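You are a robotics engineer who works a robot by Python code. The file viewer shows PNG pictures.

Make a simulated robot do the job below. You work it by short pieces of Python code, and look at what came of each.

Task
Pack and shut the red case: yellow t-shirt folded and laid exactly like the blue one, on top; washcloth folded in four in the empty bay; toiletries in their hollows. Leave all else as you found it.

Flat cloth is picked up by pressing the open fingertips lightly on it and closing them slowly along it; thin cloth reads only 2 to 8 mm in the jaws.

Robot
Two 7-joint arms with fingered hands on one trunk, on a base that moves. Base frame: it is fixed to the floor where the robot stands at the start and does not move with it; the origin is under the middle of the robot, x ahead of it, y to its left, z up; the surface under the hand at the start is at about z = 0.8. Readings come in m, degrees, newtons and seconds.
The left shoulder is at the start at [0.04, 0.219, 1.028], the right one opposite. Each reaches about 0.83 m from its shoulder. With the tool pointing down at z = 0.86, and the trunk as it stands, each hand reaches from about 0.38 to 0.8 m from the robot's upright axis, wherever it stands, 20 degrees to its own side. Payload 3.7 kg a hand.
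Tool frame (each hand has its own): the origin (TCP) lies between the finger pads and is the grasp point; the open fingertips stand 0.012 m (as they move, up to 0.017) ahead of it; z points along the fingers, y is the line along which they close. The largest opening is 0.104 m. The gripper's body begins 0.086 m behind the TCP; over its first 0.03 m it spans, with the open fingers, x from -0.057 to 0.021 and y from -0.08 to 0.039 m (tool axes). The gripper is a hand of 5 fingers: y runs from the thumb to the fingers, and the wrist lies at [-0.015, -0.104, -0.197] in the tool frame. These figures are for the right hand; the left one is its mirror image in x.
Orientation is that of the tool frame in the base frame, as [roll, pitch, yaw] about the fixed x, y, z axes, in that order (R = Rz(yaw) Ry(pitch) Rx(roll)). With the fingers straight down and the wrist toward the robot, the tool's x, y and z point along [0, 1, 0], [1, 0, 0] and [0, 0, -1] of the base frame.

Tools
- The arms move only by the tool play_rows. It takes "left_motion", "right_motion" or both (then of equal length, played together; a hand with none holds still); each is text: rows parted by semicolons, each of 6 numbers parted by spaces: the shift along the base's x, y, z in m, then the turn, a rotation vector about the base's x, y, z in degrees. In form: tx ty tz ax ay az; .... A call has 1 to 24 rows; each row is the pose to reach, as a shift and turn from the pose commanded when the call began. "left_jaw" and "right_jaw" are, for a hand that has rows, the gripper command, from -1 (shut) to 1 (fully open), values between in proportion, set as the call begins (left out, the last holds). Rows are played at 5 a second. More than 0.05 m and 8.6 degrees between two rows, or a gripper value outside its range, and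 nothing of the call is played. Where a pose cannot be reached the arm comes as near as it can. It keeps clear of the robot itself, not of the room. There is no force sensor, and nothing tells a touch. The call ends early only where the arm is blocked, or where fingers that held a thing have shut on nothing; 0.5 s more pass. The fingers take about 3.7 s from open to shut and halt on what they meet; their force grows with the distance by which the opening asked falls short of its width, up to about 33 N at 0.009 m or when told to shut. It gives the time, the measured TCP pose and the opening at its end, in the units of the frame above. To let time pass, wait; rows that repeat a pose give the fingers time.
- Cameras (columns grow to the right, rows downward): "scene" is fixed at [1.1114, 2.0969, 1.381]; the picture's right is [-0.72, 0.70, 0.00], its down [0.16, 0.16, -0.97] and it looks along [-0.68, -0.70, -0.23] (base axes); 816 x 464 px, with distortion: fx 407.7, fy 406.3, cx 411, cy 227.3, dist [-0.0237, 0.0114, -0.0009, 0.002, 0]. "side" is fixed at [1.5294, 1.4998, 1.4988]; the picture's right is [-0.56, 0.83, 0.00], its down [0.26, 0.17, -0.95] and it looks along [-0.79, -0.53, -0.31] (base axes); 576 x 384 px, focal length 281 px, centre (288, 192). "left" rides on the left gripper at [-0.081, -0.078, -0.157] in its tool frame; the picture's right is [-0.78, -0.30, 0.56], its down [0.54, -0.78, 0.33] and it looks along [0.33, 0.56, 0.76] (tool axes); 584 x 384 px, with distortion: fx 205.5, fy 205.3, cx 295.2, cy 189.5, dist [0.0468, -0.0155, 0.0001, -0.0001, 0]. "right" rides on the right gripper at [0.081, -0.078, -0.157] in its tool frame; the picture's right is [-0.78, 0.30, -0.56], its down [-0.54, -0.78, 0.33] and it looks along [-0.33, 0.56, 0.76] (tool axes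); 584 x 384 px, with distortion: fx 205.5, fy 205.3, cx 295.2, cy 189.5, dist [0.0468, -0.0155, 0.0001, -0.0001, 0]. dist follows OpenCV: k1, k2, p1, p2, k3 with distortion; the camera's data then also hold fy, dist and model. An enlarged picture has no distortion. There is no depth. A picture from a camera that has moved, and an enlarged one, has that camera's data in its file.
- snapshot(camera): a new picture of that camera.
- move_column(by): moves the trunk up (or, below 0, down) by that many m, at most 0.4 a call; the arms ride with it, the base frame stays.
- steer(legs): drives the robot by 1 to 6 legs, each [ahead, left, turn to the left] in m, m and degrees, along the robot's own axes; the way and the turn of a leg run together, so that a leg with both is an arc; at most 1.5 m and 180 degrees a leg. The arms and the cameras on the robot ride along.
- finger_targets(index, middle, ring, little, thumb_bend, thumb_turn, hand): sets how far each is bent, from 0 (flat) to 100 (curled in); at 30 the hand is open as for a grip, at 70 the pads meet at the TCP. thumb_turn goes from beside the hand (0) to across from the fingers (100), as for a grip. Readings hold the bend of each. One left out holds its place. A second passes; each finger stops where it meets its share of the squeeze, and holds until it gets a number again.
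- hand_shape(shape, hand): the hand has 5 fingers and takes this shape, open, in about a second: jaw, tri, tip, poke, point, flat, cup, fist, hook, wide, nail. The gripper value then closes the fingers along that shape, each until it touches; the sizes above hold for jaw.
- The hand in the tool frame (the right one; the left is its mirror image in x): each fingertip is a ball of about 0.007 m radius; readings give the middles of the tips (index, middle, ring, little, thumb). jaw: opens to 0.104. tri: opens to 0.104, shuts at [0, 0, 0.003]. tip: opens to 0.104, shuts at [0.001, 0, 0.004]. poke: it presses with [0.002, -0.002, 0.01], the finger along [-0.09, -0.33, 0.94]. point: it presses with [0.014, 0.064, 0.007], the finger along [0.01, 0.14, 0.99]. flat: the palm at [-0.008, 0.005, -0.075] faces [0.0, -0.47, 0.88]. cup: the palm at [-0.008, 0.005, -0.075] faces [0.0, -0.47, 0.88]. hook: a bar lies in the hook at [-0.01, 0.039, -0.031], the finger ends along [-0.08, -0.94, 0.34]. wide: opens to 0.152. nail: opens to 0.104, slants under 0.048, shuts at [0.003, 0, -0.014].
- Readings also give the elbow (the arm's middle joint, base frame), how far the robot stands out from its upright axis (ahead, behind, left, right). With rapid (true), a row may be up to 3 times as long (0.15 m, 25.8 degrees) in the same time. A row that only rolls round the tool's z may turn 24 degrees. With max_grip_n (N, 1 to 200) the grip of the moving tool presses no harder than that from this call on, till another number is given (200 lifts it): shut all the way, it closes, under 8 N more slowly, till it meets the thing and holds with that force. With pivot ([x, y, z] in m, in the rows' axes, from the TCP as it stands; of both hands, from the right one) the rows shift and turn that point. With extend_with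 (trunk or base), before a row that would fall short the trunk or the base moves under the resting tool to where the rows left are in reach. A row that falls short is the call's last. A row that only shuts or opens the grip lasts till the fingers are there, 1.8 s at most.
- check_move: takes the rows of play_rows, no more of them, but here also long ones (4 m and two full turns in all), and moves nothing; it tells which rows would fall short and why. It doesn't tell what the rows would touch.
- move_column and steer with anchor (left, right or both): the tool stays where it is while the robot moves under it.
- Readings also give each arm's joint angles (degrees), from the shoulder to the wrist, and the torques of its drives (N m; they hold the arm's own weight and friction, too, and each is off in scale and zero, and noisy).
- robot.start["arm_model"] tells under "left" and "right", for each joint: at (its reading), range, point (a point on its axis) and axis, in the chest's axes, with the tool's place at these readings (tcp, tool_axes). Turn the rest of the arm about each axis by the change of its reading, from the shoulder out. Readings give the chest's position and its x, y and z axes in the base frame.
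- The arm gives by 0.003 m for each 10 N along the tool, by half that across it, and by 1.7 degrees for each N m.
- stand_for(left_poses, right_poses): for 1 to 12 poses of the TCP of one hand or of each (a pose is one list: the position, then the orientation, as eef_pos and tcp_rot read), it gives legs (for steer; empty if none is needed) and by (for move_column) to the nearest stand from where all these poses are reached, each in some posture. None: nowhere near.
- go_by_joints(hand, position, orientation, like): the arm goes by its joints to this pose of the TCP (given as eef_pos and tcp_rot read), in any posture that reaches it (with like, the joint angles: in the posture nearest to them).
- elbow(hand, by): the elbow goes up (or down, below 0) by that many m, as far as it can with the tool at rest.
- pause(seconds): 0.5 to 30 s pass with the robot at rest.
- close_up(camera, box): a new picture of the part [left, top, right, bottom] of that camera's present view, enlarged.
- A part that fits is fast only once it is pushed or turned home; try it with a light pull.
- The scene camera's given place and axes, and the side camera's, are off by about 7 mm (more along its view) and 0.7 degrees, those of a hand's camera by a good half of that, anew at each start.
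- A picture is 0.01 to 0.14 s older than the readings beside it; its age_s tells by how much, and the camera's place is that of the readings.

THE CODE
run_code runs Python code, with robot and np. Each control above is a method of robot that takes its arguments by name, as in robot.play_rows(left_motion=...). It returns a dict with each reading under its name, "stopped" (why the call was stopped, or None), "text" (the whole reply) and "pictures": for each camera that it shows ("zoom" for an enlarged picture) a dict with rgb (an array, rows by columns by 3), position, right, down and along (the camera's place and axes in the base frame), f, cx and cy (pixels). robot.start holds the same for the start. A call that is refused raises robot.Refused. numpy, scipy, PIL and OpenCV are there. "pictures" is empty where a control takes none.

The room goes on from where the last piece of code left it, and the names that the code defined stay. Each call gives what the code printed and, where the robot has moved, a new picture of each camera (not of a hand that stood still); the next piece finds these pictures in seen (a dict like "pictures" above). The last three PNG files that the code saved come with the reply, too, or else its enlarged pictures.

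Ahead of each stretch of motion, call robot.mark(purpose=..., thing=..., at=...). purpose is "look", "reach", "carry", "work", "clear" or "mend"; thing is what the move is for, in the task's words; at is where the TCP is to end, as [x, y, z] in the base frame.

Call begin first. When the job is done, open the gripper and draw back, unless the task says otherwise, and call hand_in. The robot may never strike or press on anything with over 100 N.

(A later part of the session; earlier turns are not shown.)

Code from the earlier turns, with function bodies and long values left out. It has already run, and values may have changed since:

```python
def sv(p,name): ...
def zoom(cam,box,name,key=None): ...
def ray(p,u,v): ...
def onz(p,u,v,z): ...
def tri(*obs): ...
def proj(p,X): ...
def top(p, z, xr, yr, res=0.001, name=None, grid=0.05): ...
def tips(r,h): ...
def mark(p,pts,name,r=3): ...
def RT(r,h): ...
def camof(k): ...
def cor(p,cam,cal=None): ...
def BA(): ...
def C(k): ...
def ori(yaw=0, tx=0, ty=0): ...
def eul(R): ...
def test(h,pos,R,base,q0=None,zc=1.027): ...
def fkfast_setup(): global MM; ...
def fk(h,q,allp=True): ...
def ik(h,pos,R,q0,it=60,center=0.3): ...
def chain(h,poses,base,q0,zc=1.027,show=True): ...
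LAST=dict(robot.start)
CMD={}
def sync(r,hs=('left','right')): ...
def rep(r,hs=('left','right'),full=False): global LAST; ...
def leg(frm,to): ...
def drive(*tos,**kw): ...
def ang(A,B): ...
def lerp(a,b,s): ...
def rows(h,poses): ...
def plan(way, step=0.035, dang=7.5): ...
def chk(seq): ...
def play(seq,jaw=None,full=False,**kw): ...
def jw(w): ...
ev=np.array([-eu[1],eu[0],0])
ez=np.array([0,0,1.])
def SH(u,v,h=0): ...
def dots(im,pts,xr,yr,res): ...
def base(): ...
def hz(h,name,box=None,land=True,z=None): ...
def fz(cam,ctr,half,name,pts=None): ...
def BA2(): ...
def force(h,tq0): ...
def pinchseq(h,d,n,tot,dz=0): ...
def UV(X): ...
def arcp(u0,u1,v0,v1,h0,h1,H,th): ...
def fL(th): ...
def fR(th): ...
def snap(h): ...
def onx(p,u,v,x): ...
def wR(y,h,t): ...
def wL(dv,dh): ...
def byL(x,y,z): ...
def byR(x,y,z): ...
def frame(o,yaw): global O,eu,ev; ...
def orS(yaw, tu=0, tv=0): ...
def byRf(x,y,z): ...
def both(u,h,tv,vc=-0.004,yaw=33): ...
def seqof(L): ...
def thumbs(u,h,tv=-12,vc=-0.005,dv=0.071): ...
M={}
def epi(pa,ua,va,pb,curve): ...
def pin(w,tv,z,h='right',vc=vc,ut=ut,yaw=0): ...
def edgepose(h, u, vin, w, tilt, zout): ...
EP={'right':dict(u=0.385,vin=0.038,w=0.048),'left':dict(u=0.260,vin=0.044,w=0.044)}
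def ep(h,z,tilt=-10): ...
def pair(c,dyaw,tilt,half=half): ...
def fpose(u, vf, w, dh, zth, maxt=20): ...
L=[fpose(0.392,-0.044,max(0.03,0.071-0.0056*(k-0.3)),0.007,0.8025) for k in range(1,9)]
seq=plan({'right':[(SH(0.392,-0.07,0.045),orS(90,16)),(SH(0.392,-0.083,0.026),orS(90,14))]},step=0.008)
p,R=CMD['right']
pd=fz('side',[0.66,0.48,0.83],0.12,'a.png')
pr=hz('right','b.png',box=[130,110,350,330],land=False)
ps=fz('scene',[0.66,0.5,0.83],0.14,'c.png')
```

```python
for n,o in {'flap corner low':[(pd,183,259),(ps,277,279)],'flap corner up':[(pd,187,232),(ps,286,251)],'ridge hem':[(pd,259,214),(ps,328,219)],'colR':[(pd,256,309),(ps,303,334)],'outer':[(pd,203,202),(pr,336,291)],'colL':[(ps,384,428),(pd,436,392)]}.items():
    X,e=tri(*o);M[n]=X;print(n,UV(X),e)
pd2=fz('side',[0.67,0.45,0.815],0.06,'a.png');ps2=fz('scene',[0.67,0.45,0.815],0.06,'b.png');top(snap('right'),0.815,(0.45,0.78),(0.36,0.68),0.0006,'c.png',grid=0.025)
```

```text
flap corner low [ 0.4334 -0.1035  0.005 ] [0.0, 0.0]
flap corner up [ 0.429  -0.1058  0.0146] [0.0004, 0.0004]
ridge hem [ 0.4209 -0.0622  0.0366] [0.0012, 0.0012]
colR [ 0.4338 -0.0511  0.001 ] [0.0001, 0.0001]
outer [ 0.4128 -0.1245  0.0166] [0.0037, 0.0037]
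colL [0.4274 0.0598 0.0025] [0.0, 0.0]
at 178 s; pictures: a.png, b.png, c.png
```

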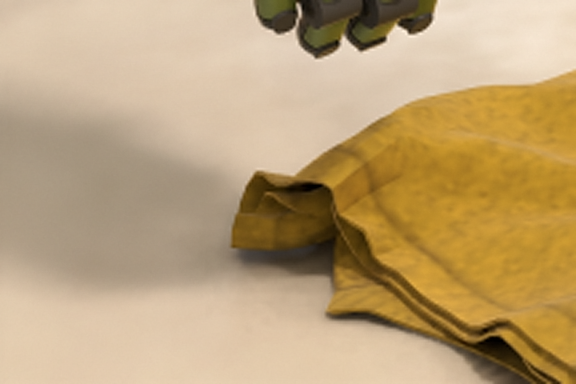

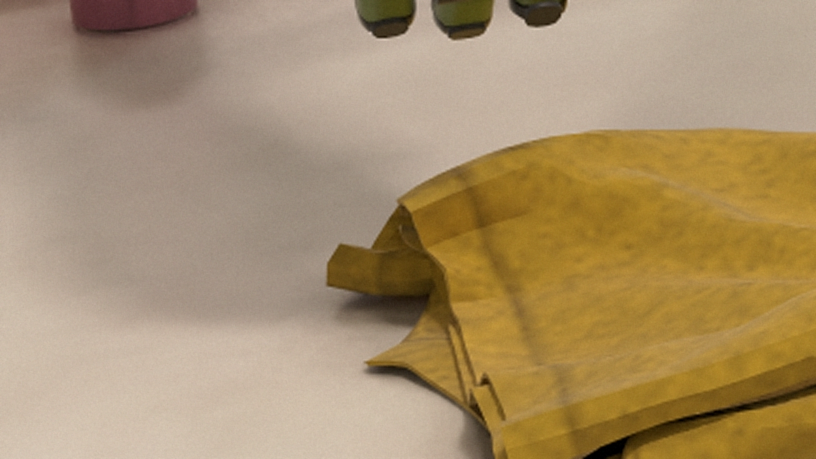

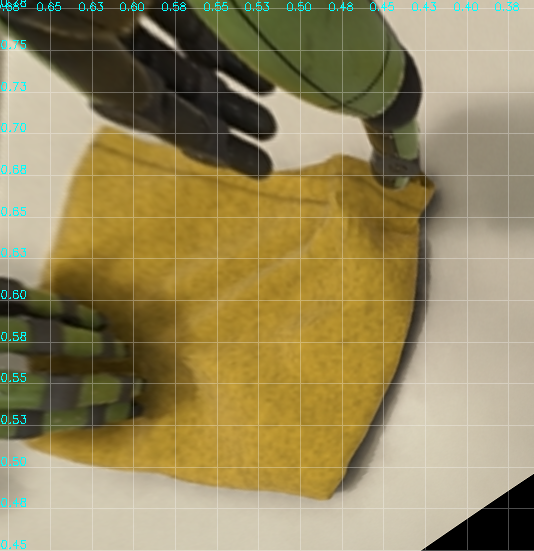

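```python
seq=plan({'right':[fpose(0.388,-0.098,0.022,0.005,0.84),fpose(0.388,-0.098,0.022,0.005,0.812),fpose(0.388,-0.098,0.022,0.005,0.801)]},step=[0.012,0.009,0.004])
r=play(seq,jaw={'right':jw(0.022)},full=True)
print([np.round(UV(x),4).tolist() for x in tips(LAST,'right')[[0,1,4]]])
p,R=CMD['right']
r=play({'right':[(p+0.0005*k*ev,R) for k in range(1,7)]},jaw={'right':-1},full=True)
p,R=CMD['right']
r=play(plan({'right':[(p+0.025*ez+0.002*ev,R),(p+0.05*ez+0.018*ev,orS(90,12))]},step=0.009),full=True)
print(UV(LAST['right_eef_pos']))
pd=fz('side',[0.66,0.46,0.84],0.1,'a.png');pr=hz('right','b.png',box=[170,130,370,330],land=False);ps=fz('scene',[0.66,0.47,0.84],0.11,'c.png')
```

```text
t 180.5 stopped None base [0.1082, 0.448, 12.4] chest [0.109, 0.4478, 1.0307]
  right [0.6425 0.4322 0.8095] d [-0.2  0.8  3. ] da 0.3 w 0.0213 q [63, 44, -57, 93, 94, -64, -32] tq [11.1, 1.17, 6.85, 1.28, 0.5, 0.36, -0.15]
    bend [62.0, 62.0, 61.0, 61.0, 61.0, 100.0] tips [[0.0057, 0.018, 0.0038], [-0.0104, 0.0179, 0.0039], [-0.0278, 0.0193, 0.0007], [-0.0433, 0.0212, -0.0116], [0.0004, -0.0185, 0.0036]] elbow [0.4501, 0.084, 0.931]
[[0.382, -0.0976, 0.0102], [0.3981, -0.0977, 0.0102], [0.3873, -0.1338, 0.0054]]
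t 183.5 stopped None base [0.1082, 0.448, 12.4] chest [0.1087, 0.4477, 1.0307]
  right [0.643  0.4346 0.8088] d [-0.1  0.2  2.3] da 0.3 w 0.0 q [63, 44, -57, 92, 93, -64, -32] tq [12.26, 1.53, 6.14, 1.15, 0.41, 0.24, -0.04]
    bend [71.0, 72.0, 72.0, 72.0, 70.0, 100.0] tips [[0.0071, 0.0001, 0.003], [-0.0112, -0.0001, 0.0031], [-0.028, 0.0003, -0.0006], [-0.0419, 0.0021, -0.0118], [-0.0003, 0.0037, 0.0006]] elbow [0.4509, 0.086, 0.9313]
t 185.5 stopped None base [0.1082, 0.448, 12.4] chest [0.1093, 0.4479, 1.0307]
  right [0.6455 0.4531 0.8571] d [0.1 0.8 0.6] da 0.3 w 0.0 q [66, 42, -54, 92, 95, -65, -30] tq [14.31, 1.64, 7.67, 2.19, 0.73, 0.6, -0.07]
    bend [69.0, 72.0, 71.0, 71.0, 74.0, 100.0] tips [[0.0075, 0.0032, 0.0042], [-0.0115, 0.0002, 0.0034], [-0.028, 0.0034, -0.0006], [-0.042, 0.0057, -0.0123], [-0.0021, -0.0005, 0.0004]] elbow [0.4602, 0.0949, 0.9422]
[ 0.3879 -0.0948  0.0591]
at 186 s; pictures: scene, right, side, a.png, b.png, c.png
```

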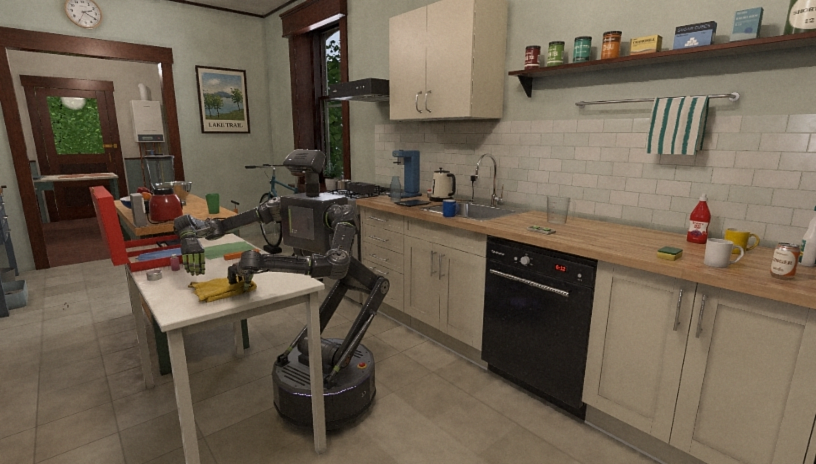

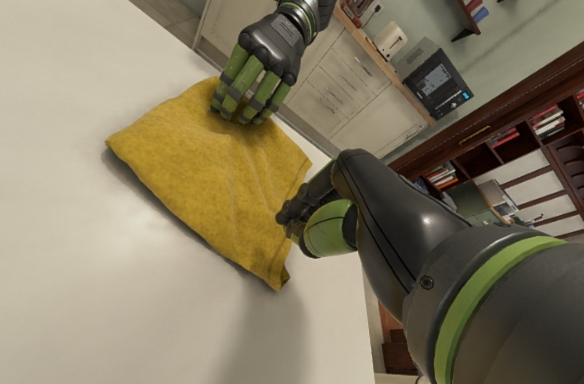

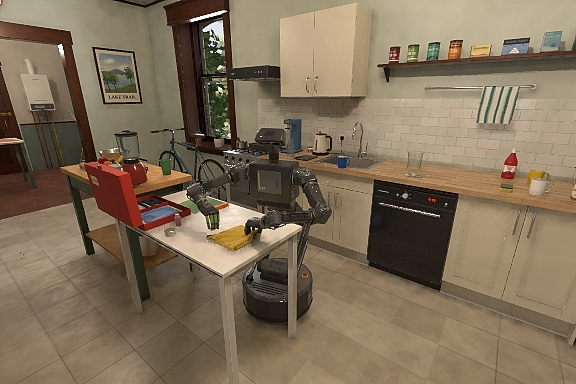

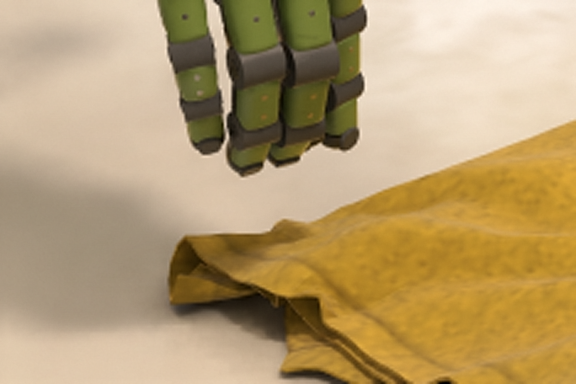

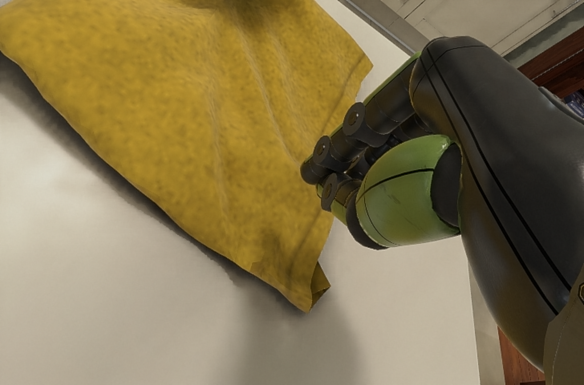

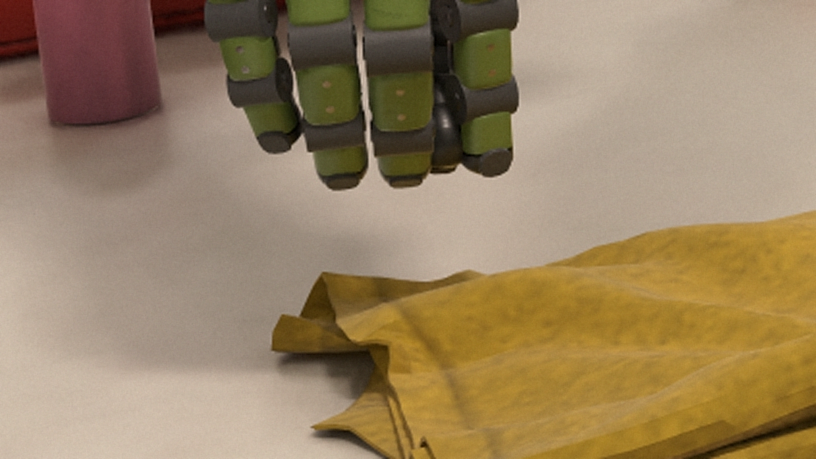

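```python
for n,o in {'flap corner low':[(pd,170,303),(ps,272,350)],'outer top':[(pd,186,236),(ps,323,272),(pr,307,311)],'bump':[(pd,285,219),(ps,468,270)],'step':[(pd,286,297),(ps,365,345)],'colR':[(pd,280,372),(ps,309,428)]}.items():
    X,e=tri(*o);M[n]=X;print(n,UV(X),e)
print([np.round(UV(onz(pr,u,v,0.812)),3).tolist() for u,v in((0,55),(100,155),(170,225),(240,272),(307,311))])
top(snap('right'),0.812,(0.45,0.78),(0.36,0.68),0.0006,'c.png',grid=0.025)
pl=hz('left','b.png',box=[230,110,380,260],land=False)
```

```text
flap corner low [ 0.4335 -0.1165  0.0028] [0.0003, 0.0003]
outer top [ 0.4155 -0.1371  0.0155] [0.0029, 0.0007, 0.0023]
bump [ 0.3812 -0.122   0.0135] [0.0001, 0.0001]
step [ 0.4166 -0.0701  0.0148] [0.0001, 0.0001]
colR [ 0.4353 -0.0483  0.0017] [0.0, 0.0]
[[0.236, -0.095, 0.014], [0.294, -0.115, 0.014], [0.336, -0.129, 0.014], [0.376, -0.135, 0.014], [0.418, -0.138, 0.014]]
at 186 s; pictures: c.png, b.png
```

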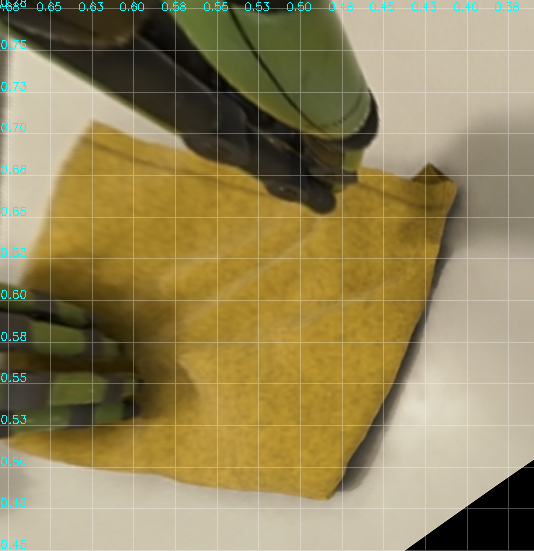

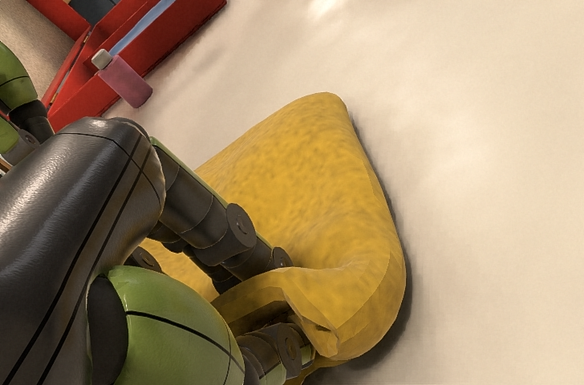

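```python
seq=plan({'right':[fpose(0.386,-0.089,0.034,0.001,0.835),fpose(0.386,-0.089,0.034,0.001,0.812),fpose(0.386,-0.089,0.034,0.001,0.8025)]},step=[0.007,0.008,0.004])
r=play(seq,jaw={'right':jw(0.034)},full=True)
print([np.round(UV(x),4).tolist() for x in tips(LAST,'right')[[0,1,4]]])
pr=hz('right','b.png',box=[170,130,370,330],land=False)
p,R=CMD['right']
r=play({'right':pinchseq('right',0.012*ev,6,8)},jaw={'right':-1},full=True)
p,R=CMD['right']
r=play(plan({'right':[(p+0.022*ez+0.002*ev,R),(p+0.045*ez+0.014*ev,orS(90,10))]},step=0.008),full=True)
print(UV(LAST['right_eef_pos']))
pd=fz('side',[0.66,0.46,0.84],0.1,'a.png');pr=hz('right','c.png',box=[170,130,370,330],land=False)
```

```text
t 187.9 stopped None base [0.1082, 0.448, 12.4] chest [0.1089, 0.4479, 1.0303]
  right [0.6409 0.4359 0.8082] d [-0.3  0.9  2.2] da 0.2 w 0.0321 q [67, 41, -61, 91, 90, -69, -28] tq [12.35, 2.12, 6.23, 1.18, 0.6, 0.26, -0.19]
    bend [57.0, 57.0, 57.0, 57.0, 58.0, 100.0] tips [[0.0062, 0.0237, 0.0039], [-0.0109, 0.024, 0.0042], [-0.0278, 0.0248, 0.0003], [-0.0429, 0.0276, -0.013], [0.0001, -0.0249, 0.0027]] elbow [0.463, 0.1002, 0.9439]
[[0.3795, -0.0887, 0.0068], [0.3966, -0.0884, 0.0065], [0.3855, -0.1373, 0.0069]]
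t 190.0 stopped None base [0.1082, 0.448, 12.4] chest [0.1087, 0.4478, 1.0303]
  right [0.6423 0.4475 0.8091] d [-0.4  0.6  3.1] da 0.2 w 0.0 q [68, 40, -62, 90, 89, -69, -27] tq [12.0, 1.95, 5.92, 1.9, 0.34, 0.16, -0.15]
    bend [69.0, 70.0, 71.0, 72.0, 70.0, 100.0] tips [[0.0051, 0.0064, 0.0054], [-0.0123, 0.0063, 0.005], [-0.028, 0.0007, 0.0013], [-0.0429, 0.002, -0.0121], [-0.001, -0.0097, 0.0038]] elbow [0.468, 0.1091, 0.943]
t 192.0 stopped None base [0.1082, 0.448, 12.4] chest [0.1092, 0.4479, 1.0303]
  right [0.6441 0.4612 0.852 ] d [-0.5  0.4  1. ] da 0.1 w 0.0 q [67, 41, -56, 92, 94, -66, -28] tq [14.43, 1.18, 8.22, 1.52, 0.83, 0.52, -0.08]
    bend [67.0, 69.0, 71.0, 72.0, 70.0, 100.0] tips [[0.0051, 0.0064, 0.0054], [-0.0129, 0.006, 0.0053], [-0.028, 0.0007, 0.0013], [-0.0429, 0.002, -0.0121], [0.0001, -0.009, 0.0034]] elbow [0.4651, 0.103, 0.9442]
[ 0.3855 -0.087   0.054 ]
at 192 s; pictures: scene, right, side, b.png, a.png, c.png
```

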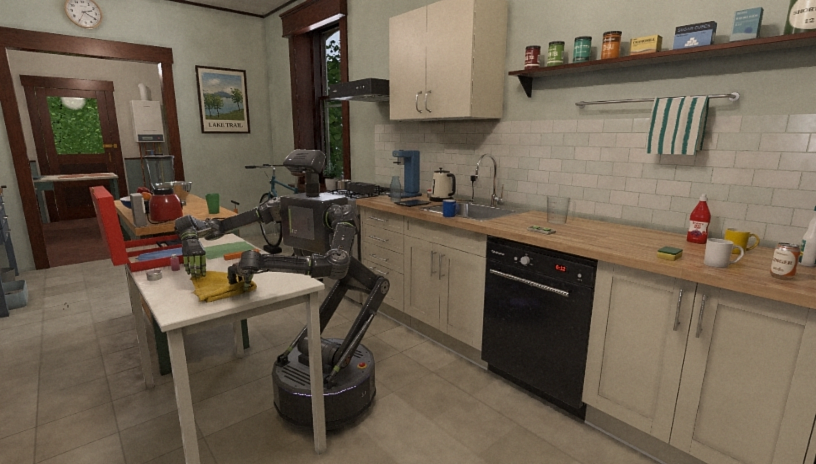

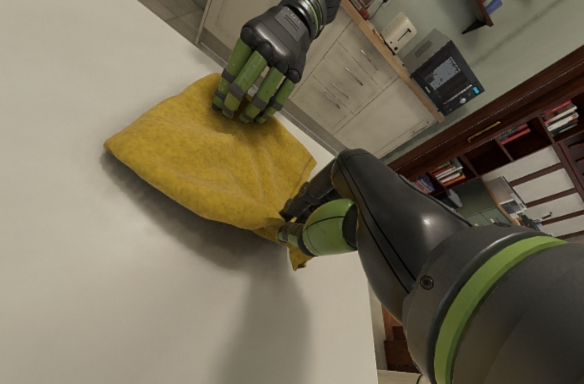

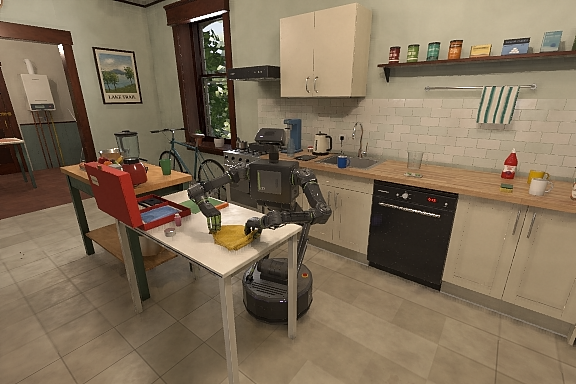

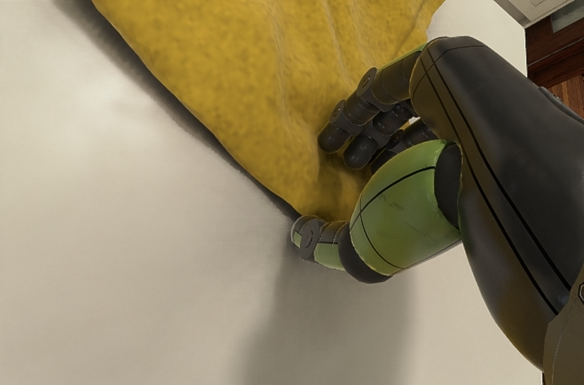

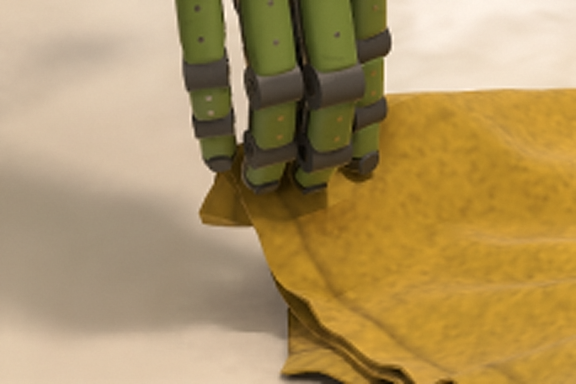

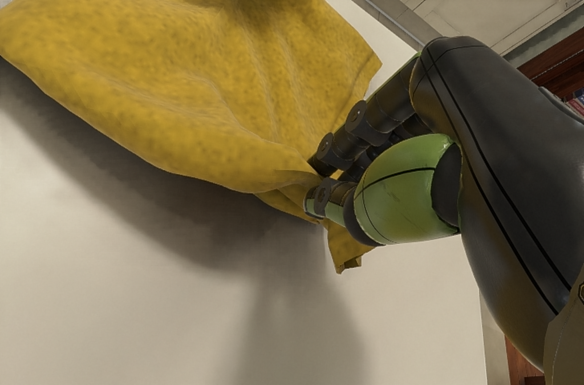

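```python
seq=plan({'right':[(SH(0.385,-0.068,0.066),orS(90,14)),(SH(0.384,-0.042,0.064),orS(90,20)),(SH(0.384,-0.03,0.052),orS(90,24)),(SH(0.384,-0.036,0.038),orS(90,26)),(SH(0.384,-0.046,0.033),orS(90,28))]},step=0.008);chk(seq)
r=play(seq)
pd=fz('side',[0.66,0.5,0.84],0.11,'a.png');pr=hz('right','b.png',box=[130,130,370,330],land=False);ps=fz('scene',[0.66,0.5,0.84],0.12,'c.png')
```

```text
every row is in reach
right fingertips at the last pose, as now bent (base frame): [[0.642, 0.511, 0.83], [0.661, 0.509, 0.83], [0.675, 0.5, 0.831], [0.69, 0.494, 0.843], [0.647, 0.497, 0.824]]
t 195.6 stopped None base [0.1082, 0.448, 12.4] chest [0.1092, 0.4479, 1.0304]
  right [0.6478 0.5031 0.8313] d [-0.2  1.1  0.3] da 0.3 w 0.0 q [55, 39, -50, 91, 100, -50, -41] tq [14.34, 1.51, 7.93, 3.02, 0.87, 0.53, -0.11]
at 196 s; pictures: scene, right, side, a.png, b.png, c.png
```

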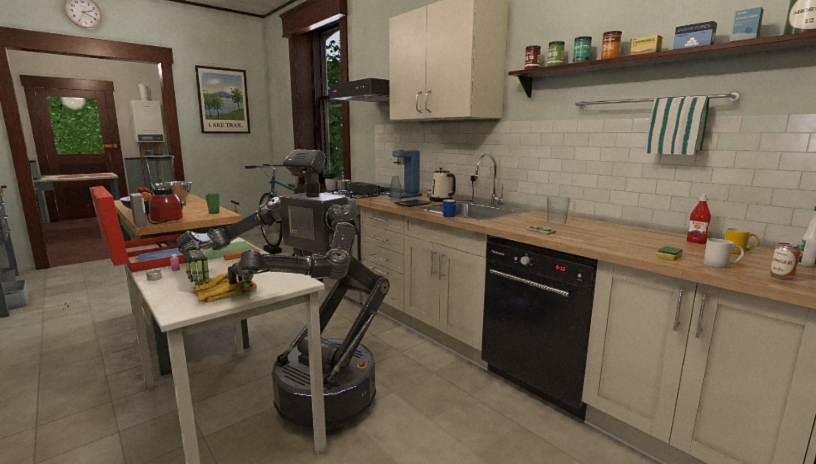

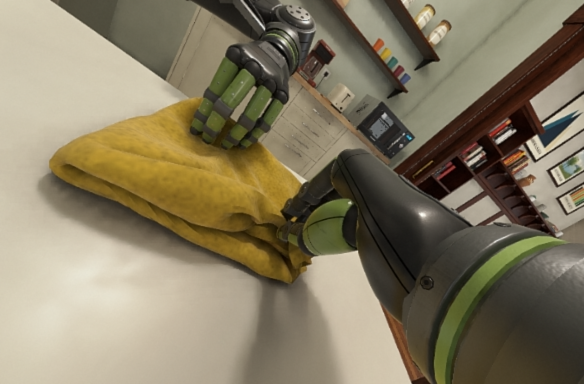

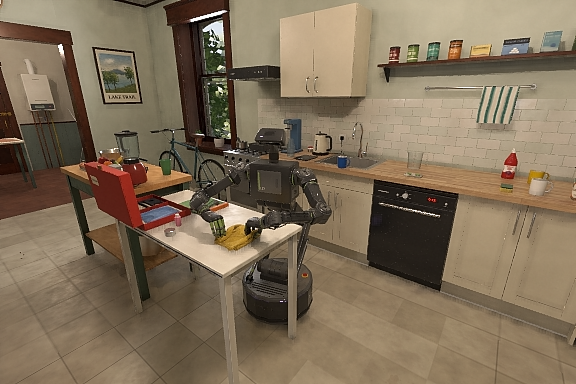

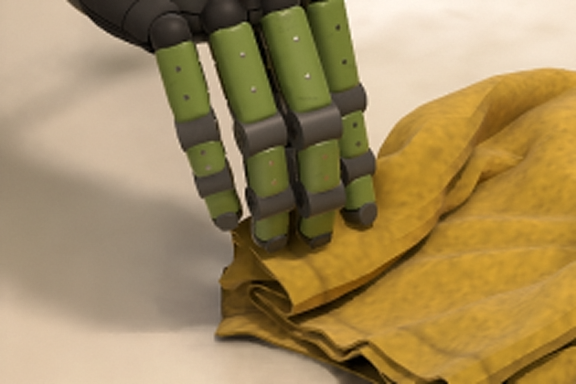

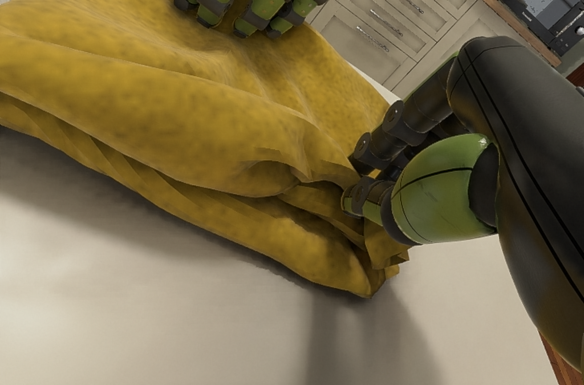

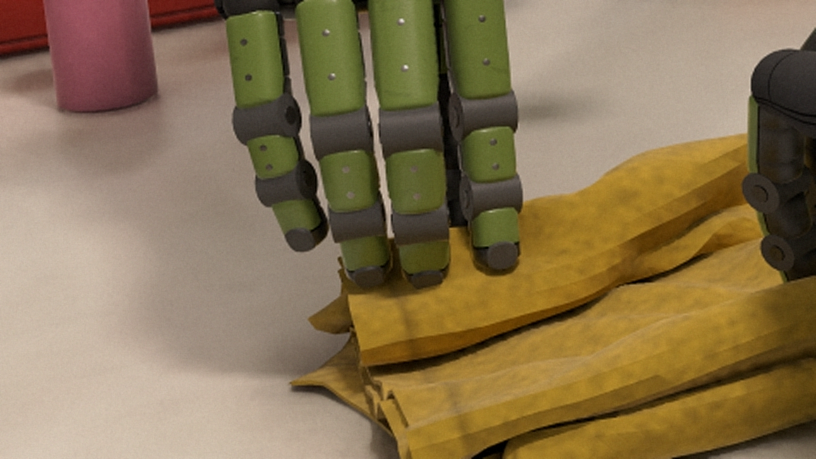

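```python
p,R=CMD['right']
r=play(plan({'right':[(p+0.004*ez,R),(p+0.025*ez+0.004*ev,orS(90,18)),(p+0.045*ez+0.015*ev,orS(90,2))]},step=[0.001,0.007,0.009]),jaw={'right':jw(0.04)})
pd=fz('side',[0.66,0.5,0.83],0.11,'a.png');pr=hz('right','b.png',box=[150,140,350,320],z=0.82);ps=fz('scene',[0.66,0.5,0.83],0.12,'c.png')
```

```text
t 198.4 stopped None base [0.1082, 0.448, 12.4] chest [0.1094, 0.4482, 1.0303]
  right [0.6495 0.518  0.8771] d [-0.4  1.1  1.1] da 0.3 w 0.0394 q [77, 28, -62, 83, 89, -73, -20] tq [16.2, -0.7, 7.8, 1.53, 0.6, 0.51, -0.08]
at 199 s; pictures: scene, right, side, a.png, b.png, c.png
```

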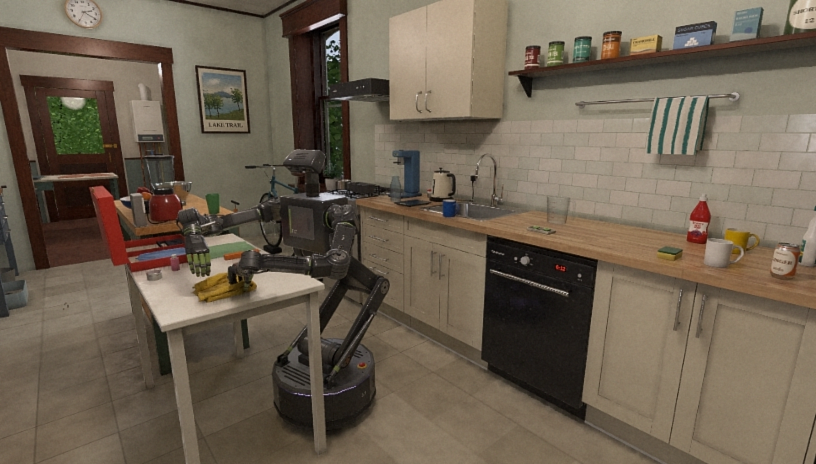

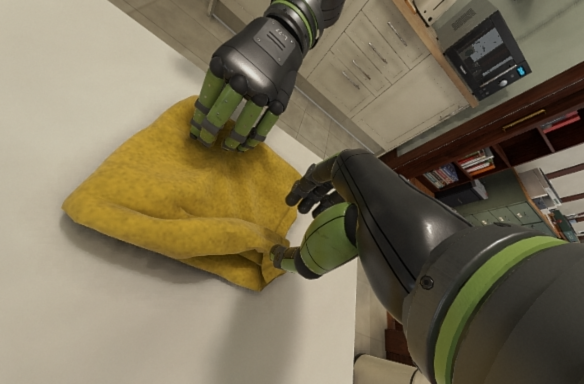

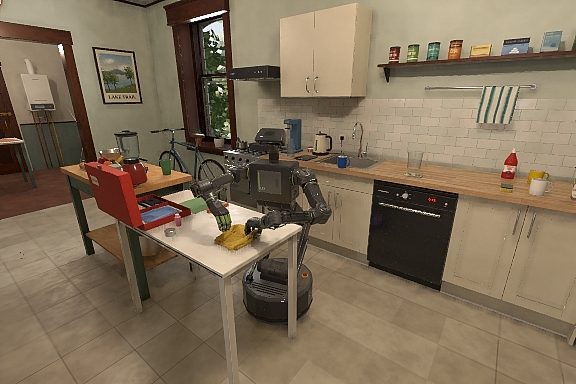

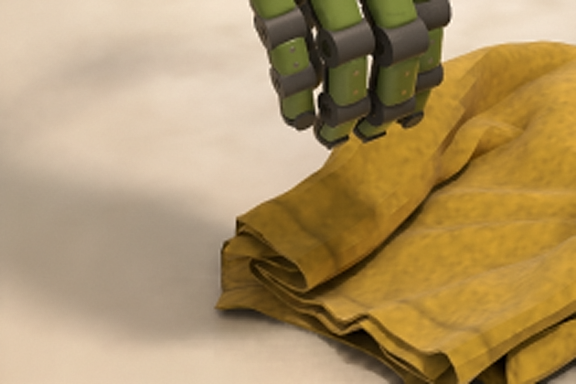

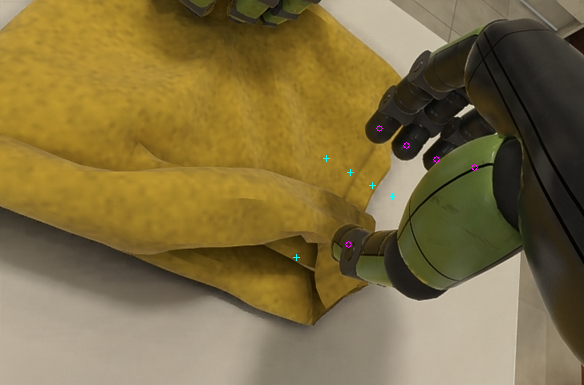

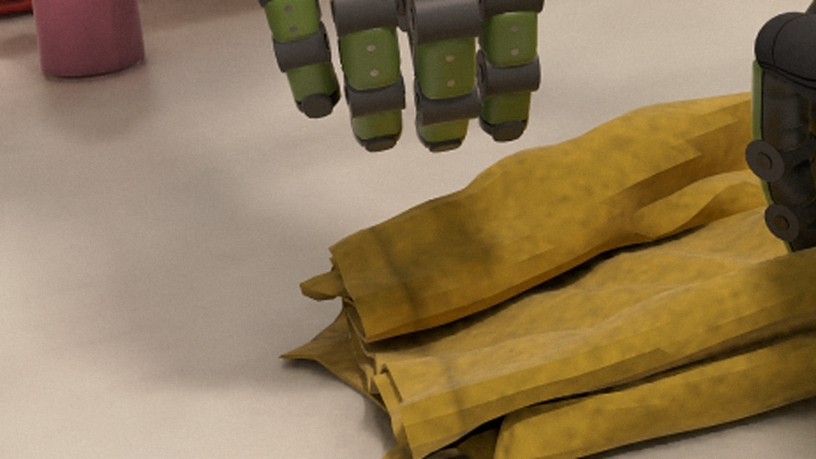

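```python
for n,o in {'crest hem':[(pd,305,291),(ps,368,342)],'outer hem':[(pd,237,218),(ps,329,247)],'lower fold':[(pd,251,264),(ps,343,299)],'colR':[(pd,214,308),(ps,279,357)],'flap corner':[(pd,222,243),(ps,301,286)],'hem L':[(pd,458,400),(ps,415,470)]}.items():
    X,e=tri(*o);M[n]=X;print(n,UV(X),e)
print('crest',[np.round(UV(onz(pr,u,v,0.825)),3).tolist() for u,v in((140,160),(200,166),(260,170),(330,190),(372,215))])
print('outer',[np.round(UV(onz(pr,u,v,0.828)),3).tolist() for u,v in((0,200),(100,232),(170,248),(250,243),(300,235))])
print('lower half edge',[np.round(UV(onz(pr,u,v,0.806)),3).tolist() for u,v in((130,250),(220,280),(310,324))])
```

```text
crest hem [ 0.4159 -0.017   0.0116] [0.0003, 0.0003]
outer hem [ 0.4182 -0.0544  0.0302] [0.0002, 0.0002]
lower fold [ 0.4175 -0.0483  0.014 ] [0.0012, 0.0012]
colR [ 0.4355 -0.0486  0.0011] [0.0002, 0.0002]
flap corner [ 0.4262 -0.0544  0.0212] [0.0016, 0.0016]
hem L [0.4218 0.0819 0.0066] [0.0, 0.0]
crest [[0.297, -0.053, 0.027], [0.32, -0.043, 0.027], [0.346, -0.03, 0.027], [0.385, -0.02, 0.027], [0.414, -0.02, 0.027]]
outer [[0.267, -0.089, 0.03], [0.301, -0.086, 0.03], [0.327, -0.08, 0.03], [0.357, -0.064, 0.03], [0.378, -0.05, 0.03]]
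lower half edge [[0.315, -0.084, 0.008], [0.357, -0.08, 0.008], [0.41, -0.081, 0.008]]
at 199 s; pictures: none, as the robot has not moved
```

```python
def ep2(w,tilt,z): return edgepose('right',0.385,-0.043,w,tilt,z)
seq=plan({'right':[ep2(0.036,-14,0.835),ep2(0.036,-14,0.8125)]},step=[0.012,0.007])
r=play(seq,jaw={'right':jw(0.036)})
L=[];tp=-14
for k in range(1,9):
    w=max(0.003,0.036-0.0056*(k-0.3));tilt=max(tp-4,-min(28,np.degrees(np.arcsin(0.012/(w+0.0145)))));tp=tilt
    L.append(ep2(w,tilt,0.8125))
r=play({'right':L},jaw={'right':-1},full=True)
p,R=CMD['right'];print(UV(p))
r=play(plan({'right':[(SH(0.385,-0.036,0.036),orS(90,-16)),(SH(0.385,-0.046,0.048),orS(90,0))]},step=0.007))
pd=fz('side',[0.66,0.5,0.83],0.11,'a.png');pr=hz('right','b.png',box=[150,140,350,320],land=False);ps=fz('scene',[0.66,0.5,0.83],0.12,'c.png')
```

```text
t 200.3 stopped None base [0.1082, 0.448, 12.4] chest [0.1094, 0.4484, 1.0303]
  right [0.6525 0.5311 0.8219] d [-0.2  1.1 -0.1] da 0.1 w 0.0378 q [80, 18, -70, 71, 83, -80, -20] tq [16.68, -0.6, 7.21, 2.09, 0.43, 0.33, -0.13]
t 202.6 stopped None base [0.1082, 0.448, 12.4] chest [0.1093, 0.4486, 1.0302]
  right [0.6499 0.5162 0.8204] d [-0.7  2.1  0.7] da 0.5 w 0.0 q [85, 11, -77, 62, 83, -90, -20] tq [16.64, -0.16, 6.5, 1.25, 0.49, -0.03, -0.17]
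    bend [68.0, 70.0, 72.0, 72.0, 70.0, 100.0] tips [[0.0059, 0.0057, 0.0046], [-0.0111, 0.0023, 0.0052], [-0.0276, 0.0, -0.0002], [-0.0431, 0.0026, -0.0121], [-0.0002, -0.0117, 0.0037]] elbow [0.509, 0.2671, 1.007]
[ 0.385  -0.0336  0.0217]
t 204.3 stopped None base [0.1082, 0.448, 12.4] chest [0.1092, 0.4477, 1.0302]
  right [0.6489 0.5024 0.8471] d [-0.1  0.5  1.1] da 0.2 w 0.0 q [75, 30, -63, 84, 88, -73, -22] tq [15.64, 0.26, 8.49, 2.02, 0.71, 0.63, -0.11]
at 205 s; pictures: scene, right, side, a.png, b.png, c.png
```

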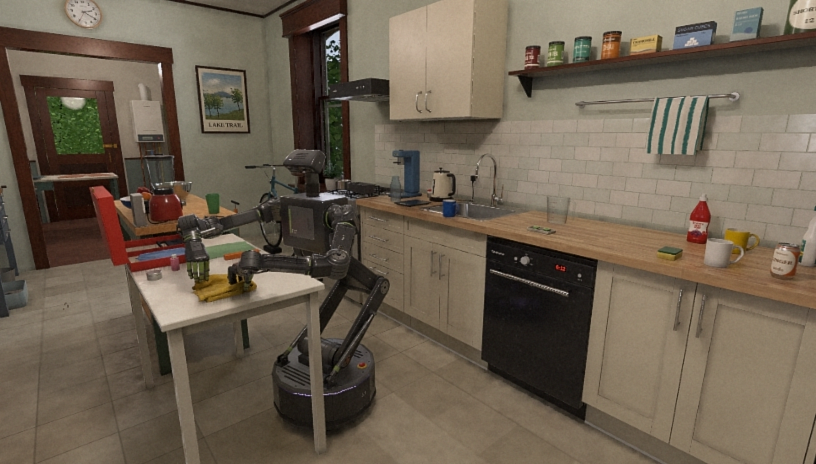

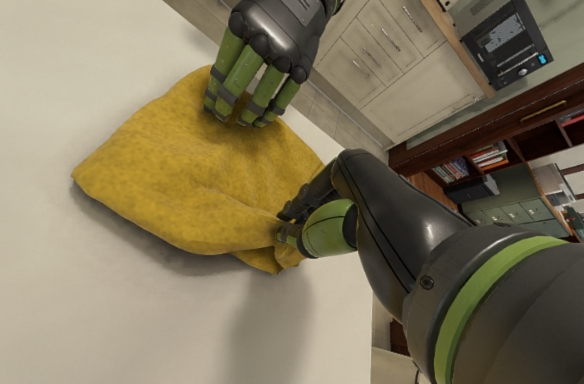

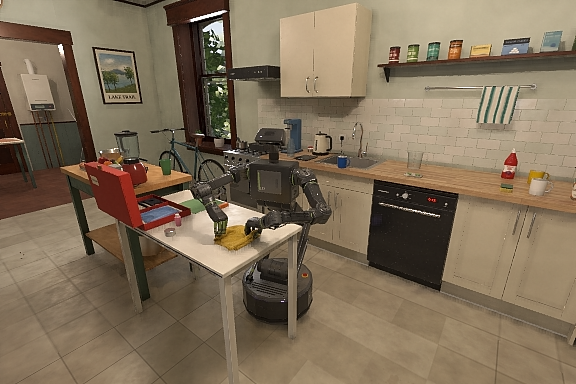

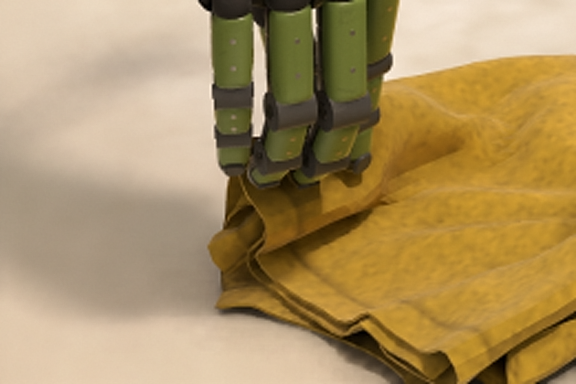

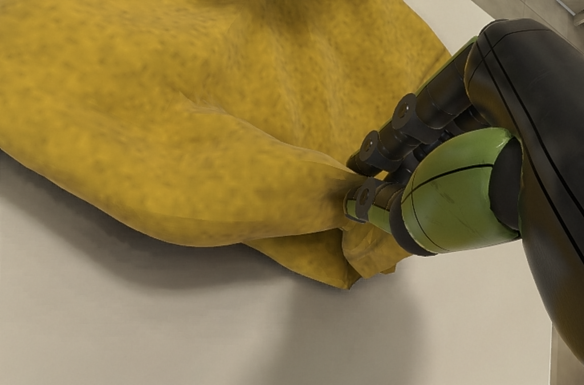

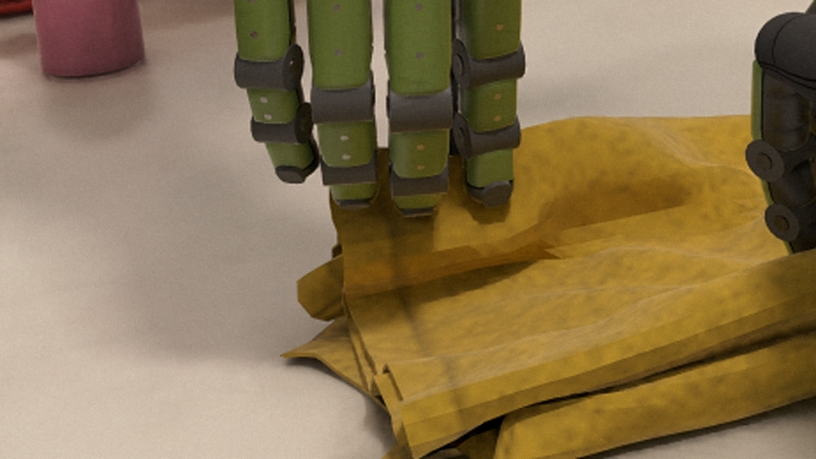

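```python
seq=plan({'right':[(SH(0.385,-0.062,0.044),orS(90,14)),(SH(0.385,-0.073,0.034),orS(90,26)),(SH(0.385,-0.076,0.026),orS(90,34))]},step=0.006,dang=5);chk(seq)
r=play(seq)
pd=fz('side',[0.66,0.5,0.83],0.11,'a.png');pr=hz('right','b.png',box=[100,130,350,330],land=False);ps=fz('scene',[0.66,0.5,0.83],0.12,'c.png')
```

```text
every row is in reach
right fingertips at the last pose, as now bent (base frame): [[0.639, 0.481, 0.823], [0.657, 0.476, 0.821], [0.672, 0.469, 0.824], [0.686, 0.463, 0.836], [0.643, 0.467, 0.816]]
t 206.5 stopped None base [0.1082, 0.448, 12.4] chest [0.1089, 0.4474, 1.0297]
  right [0.6445 0.4722 0.8245] d [-0.5  0.1  0.5] da 0.1 w 0.0 q [47, 43, -45, 92, 109, -48, -52] tq [12.13, 3.88, 7.32, 2.8, 1.05, 0.54, -0.1]
at 208 s; pictures: scene, right, side, a.png, b.png, c.png
```

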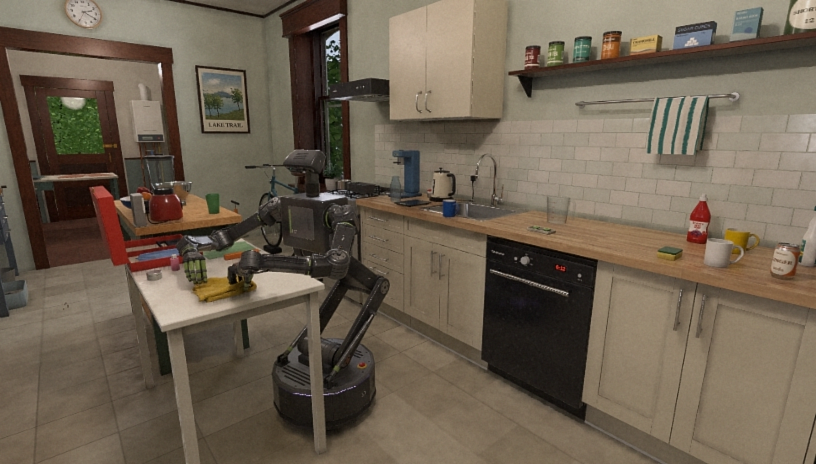

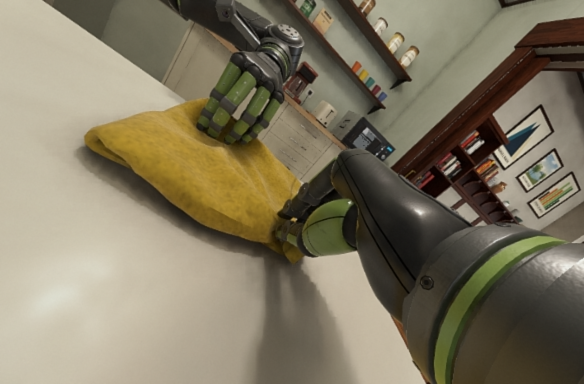

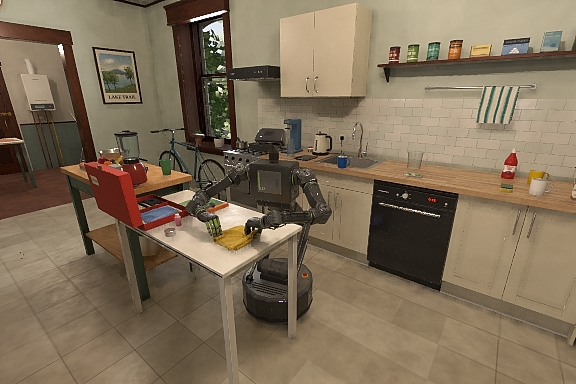

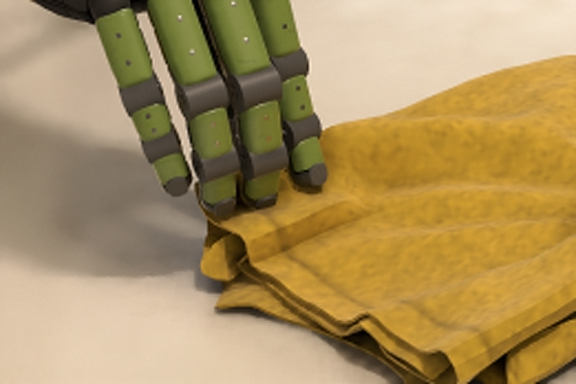

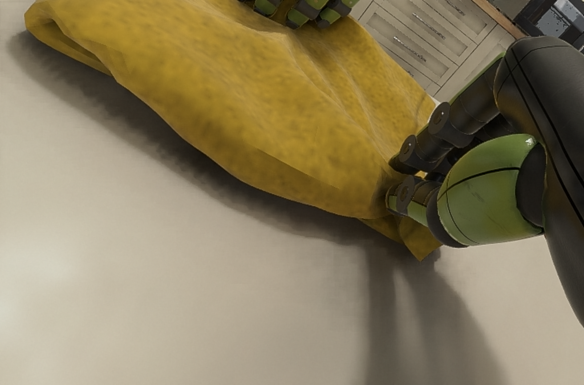

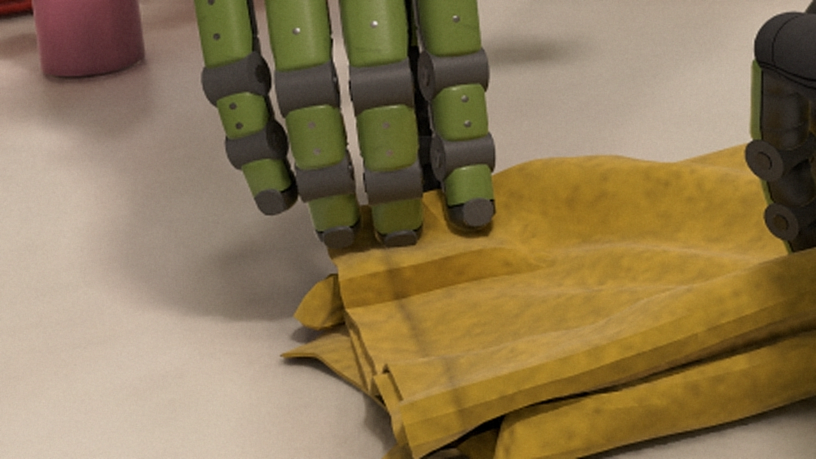

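```python
p,R=CMD['right']
robot.mark(purpose='clear',thing='yellow t-shirt',at=(p+0.05*ez).tolist())
r=play(plan({'right':[(p+0.004*ez-0.005*ev,orS(90,26)),(p+0.012*ez-0.012*ev,orS(90,16)),(p+0.05*ez-0.008*ev,orS(90,6))]},step=[0.002,0.004,0.012]),jaw={'right':jw(0.048)})
pd=fz('side',[0.62,0.52,0.83],0.17,'a.png');pr=hz('right','b.png',box=[60,80,350,330],land=False);top(snap('right'),0.818,(0.45,0.78),(0.36,0.68),0.0006,'c.png',grid=0.025);ps=fz('scene',[0.62,0.52,0.83],0.17,None)
```

```text
t 210.3 stopped None base [0.1082, 0.448, 12.4] chest [0.1092, 0.4479, 1.0307]
  right [0.6436 0.4657 0.874 ] d [-0.4  1.5 -0. ] da 0.3 w 0.0486 q [73, 39, -59, 91, 93, -70, -24] tq [15.03, 1.06, 7.92, 1.25, 0.76, 0.57, -0.07]
at 210 s; pictures: scene, right, side, a.png, b.png, c.png
```

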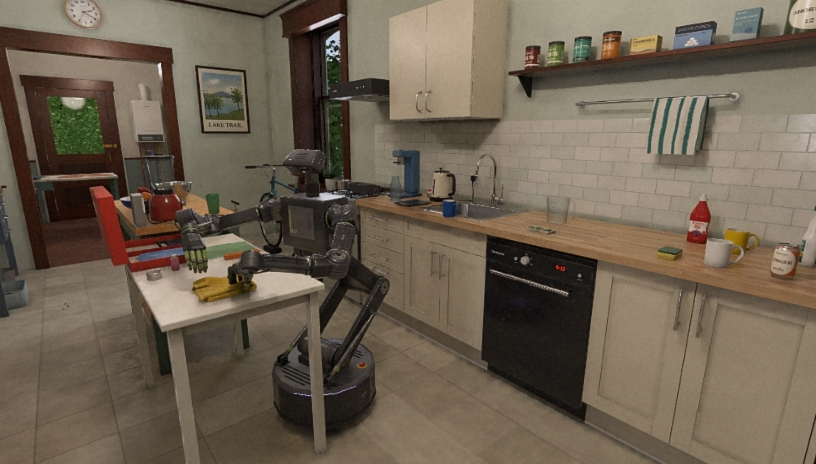

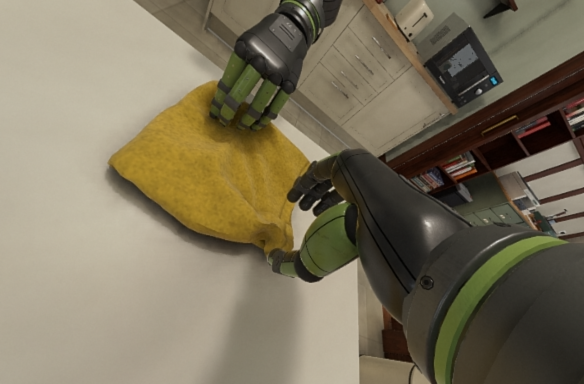

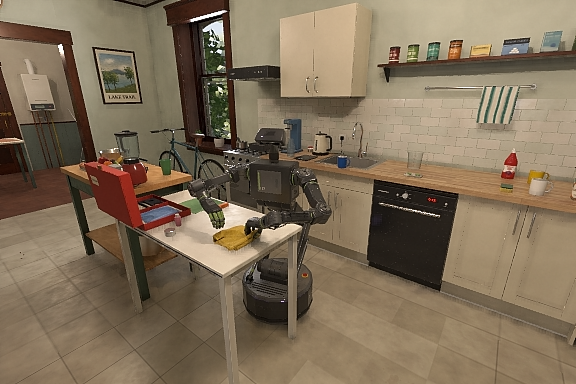

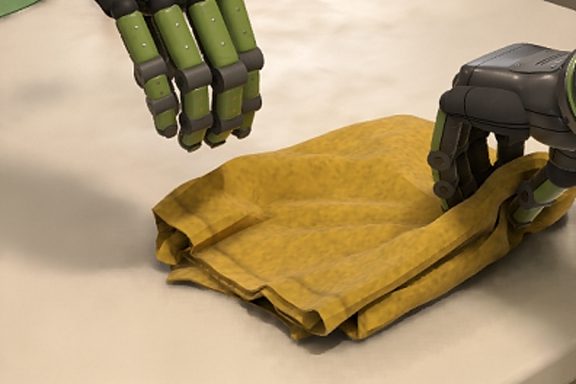

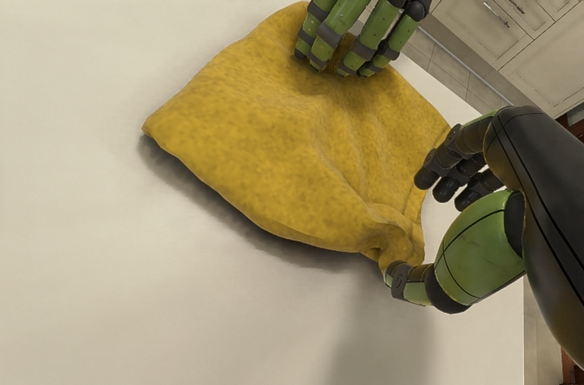

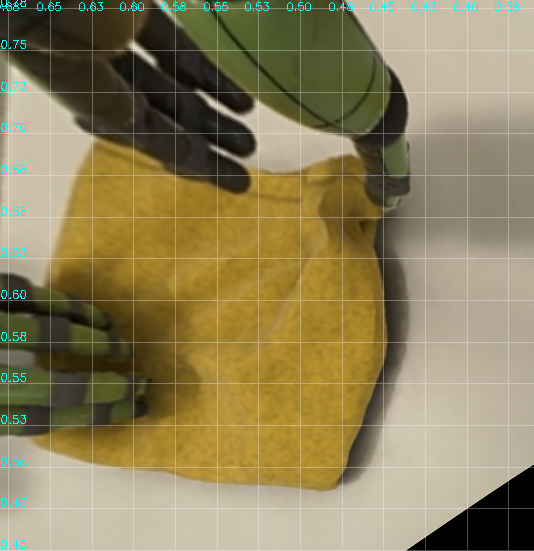

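```python
def press(u,v,z):
    R=orS(90,-4);T=SH(u,v,0)-R@np.array([0,0.0315,0.0042]);T[2]=z-(R@np.array([0,0.0315,0.0042]))[2];return (T,R)
robot.mark(purpose='work',thing='yellow t-shirt',at=press(0.325,-0.085,0.812)[0].tolist())
seq=plan({'right':[press(0.385,-0.074,0.85),press(0.385,-0.074,0.825),press(0.385,-0.074,0.8115),press(0.385,-0.074,0.8115),press(0.375,-0.078,0.85),press(0.328,-0.086,0.85),press(0.326,-0.086,0.825),press(0.326,-0.086,0.8105),press(0.326,-0.086,0.8105),press(0.335,-0.08,0.86)]},step=[0.015,0.013,0.005,0.01,0.015,0.025,0.013,0.005,0.01,0.018]);chk(seq)
r=play(seq)
robot.mark(purpose='reach',thing='yellow t-shirt',at=SH(0.38,0.07,0.014).tolist())
EP['right']=dict(u=0.378,vin=0.040,w=0.052)
seq=plan({'right':[(SH(0.375,0.0,0.085),orS(90,-7)),ep('right',0.855,-11)]},step=0.03);chk(seq)
r=play(seq,jaw={'right':jw(0.052)})
pd=fz('side',[0.62,0.52,0.83],0.17,'a.png');pr=hz('right','b.png',z=0.803);ps=fz('scene',[0.62,0.55,0.83],0.17,'c.png')
```

```text
every row is in reach
right fingertips at the last pose, as now bent (base frame): [[0.588, 0.476, 0.861], [0.605, 0.474, 0.861], [0.622, 0.473, 0.865], [0.638, 0.474, 0.876], [0.586, 0.413, 0.866]]
t 215.2 stopped None base [0.1082, 0.448, 12.4] chest [0.1091, 0.448, 1.03]
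  right [0.5906 0.4449 0.8672] d [-0.3  1.1  0.8] da 0.3 w 0.0489 q [75, 41, -62, 102, 90, -78, -13] tq [13.83, 0.7, 7.61, 1.0, 0.55, 0.44, -0.08]
every row is in reach
right fingertips at the last pose, as now bent (base frame): [[0.655, 0.652, 0.855], [0.672, 0.65, 0.856], [0.689, 0.65, 0.859], [0.704, 0.652, 0.871], [0.653, 0.59, 0.868]]
t 217.1 stopped None base [0.1082, 0.448, 12.4] chest [0.1095, 0.4487, 1.0302]
  right [0.6572 0.6227 0.8653] d [-0.4  1.6  0.5] da 0.2 w 0.0516 q [86, 2, -69, 52, 84, -80, -23] tq [17.38, -0.23, 6.9, 1.55, 0.49, 0.49, -0.05]
at 217 s; pictures: scene, right, side, a.png, b.png, c.png
```

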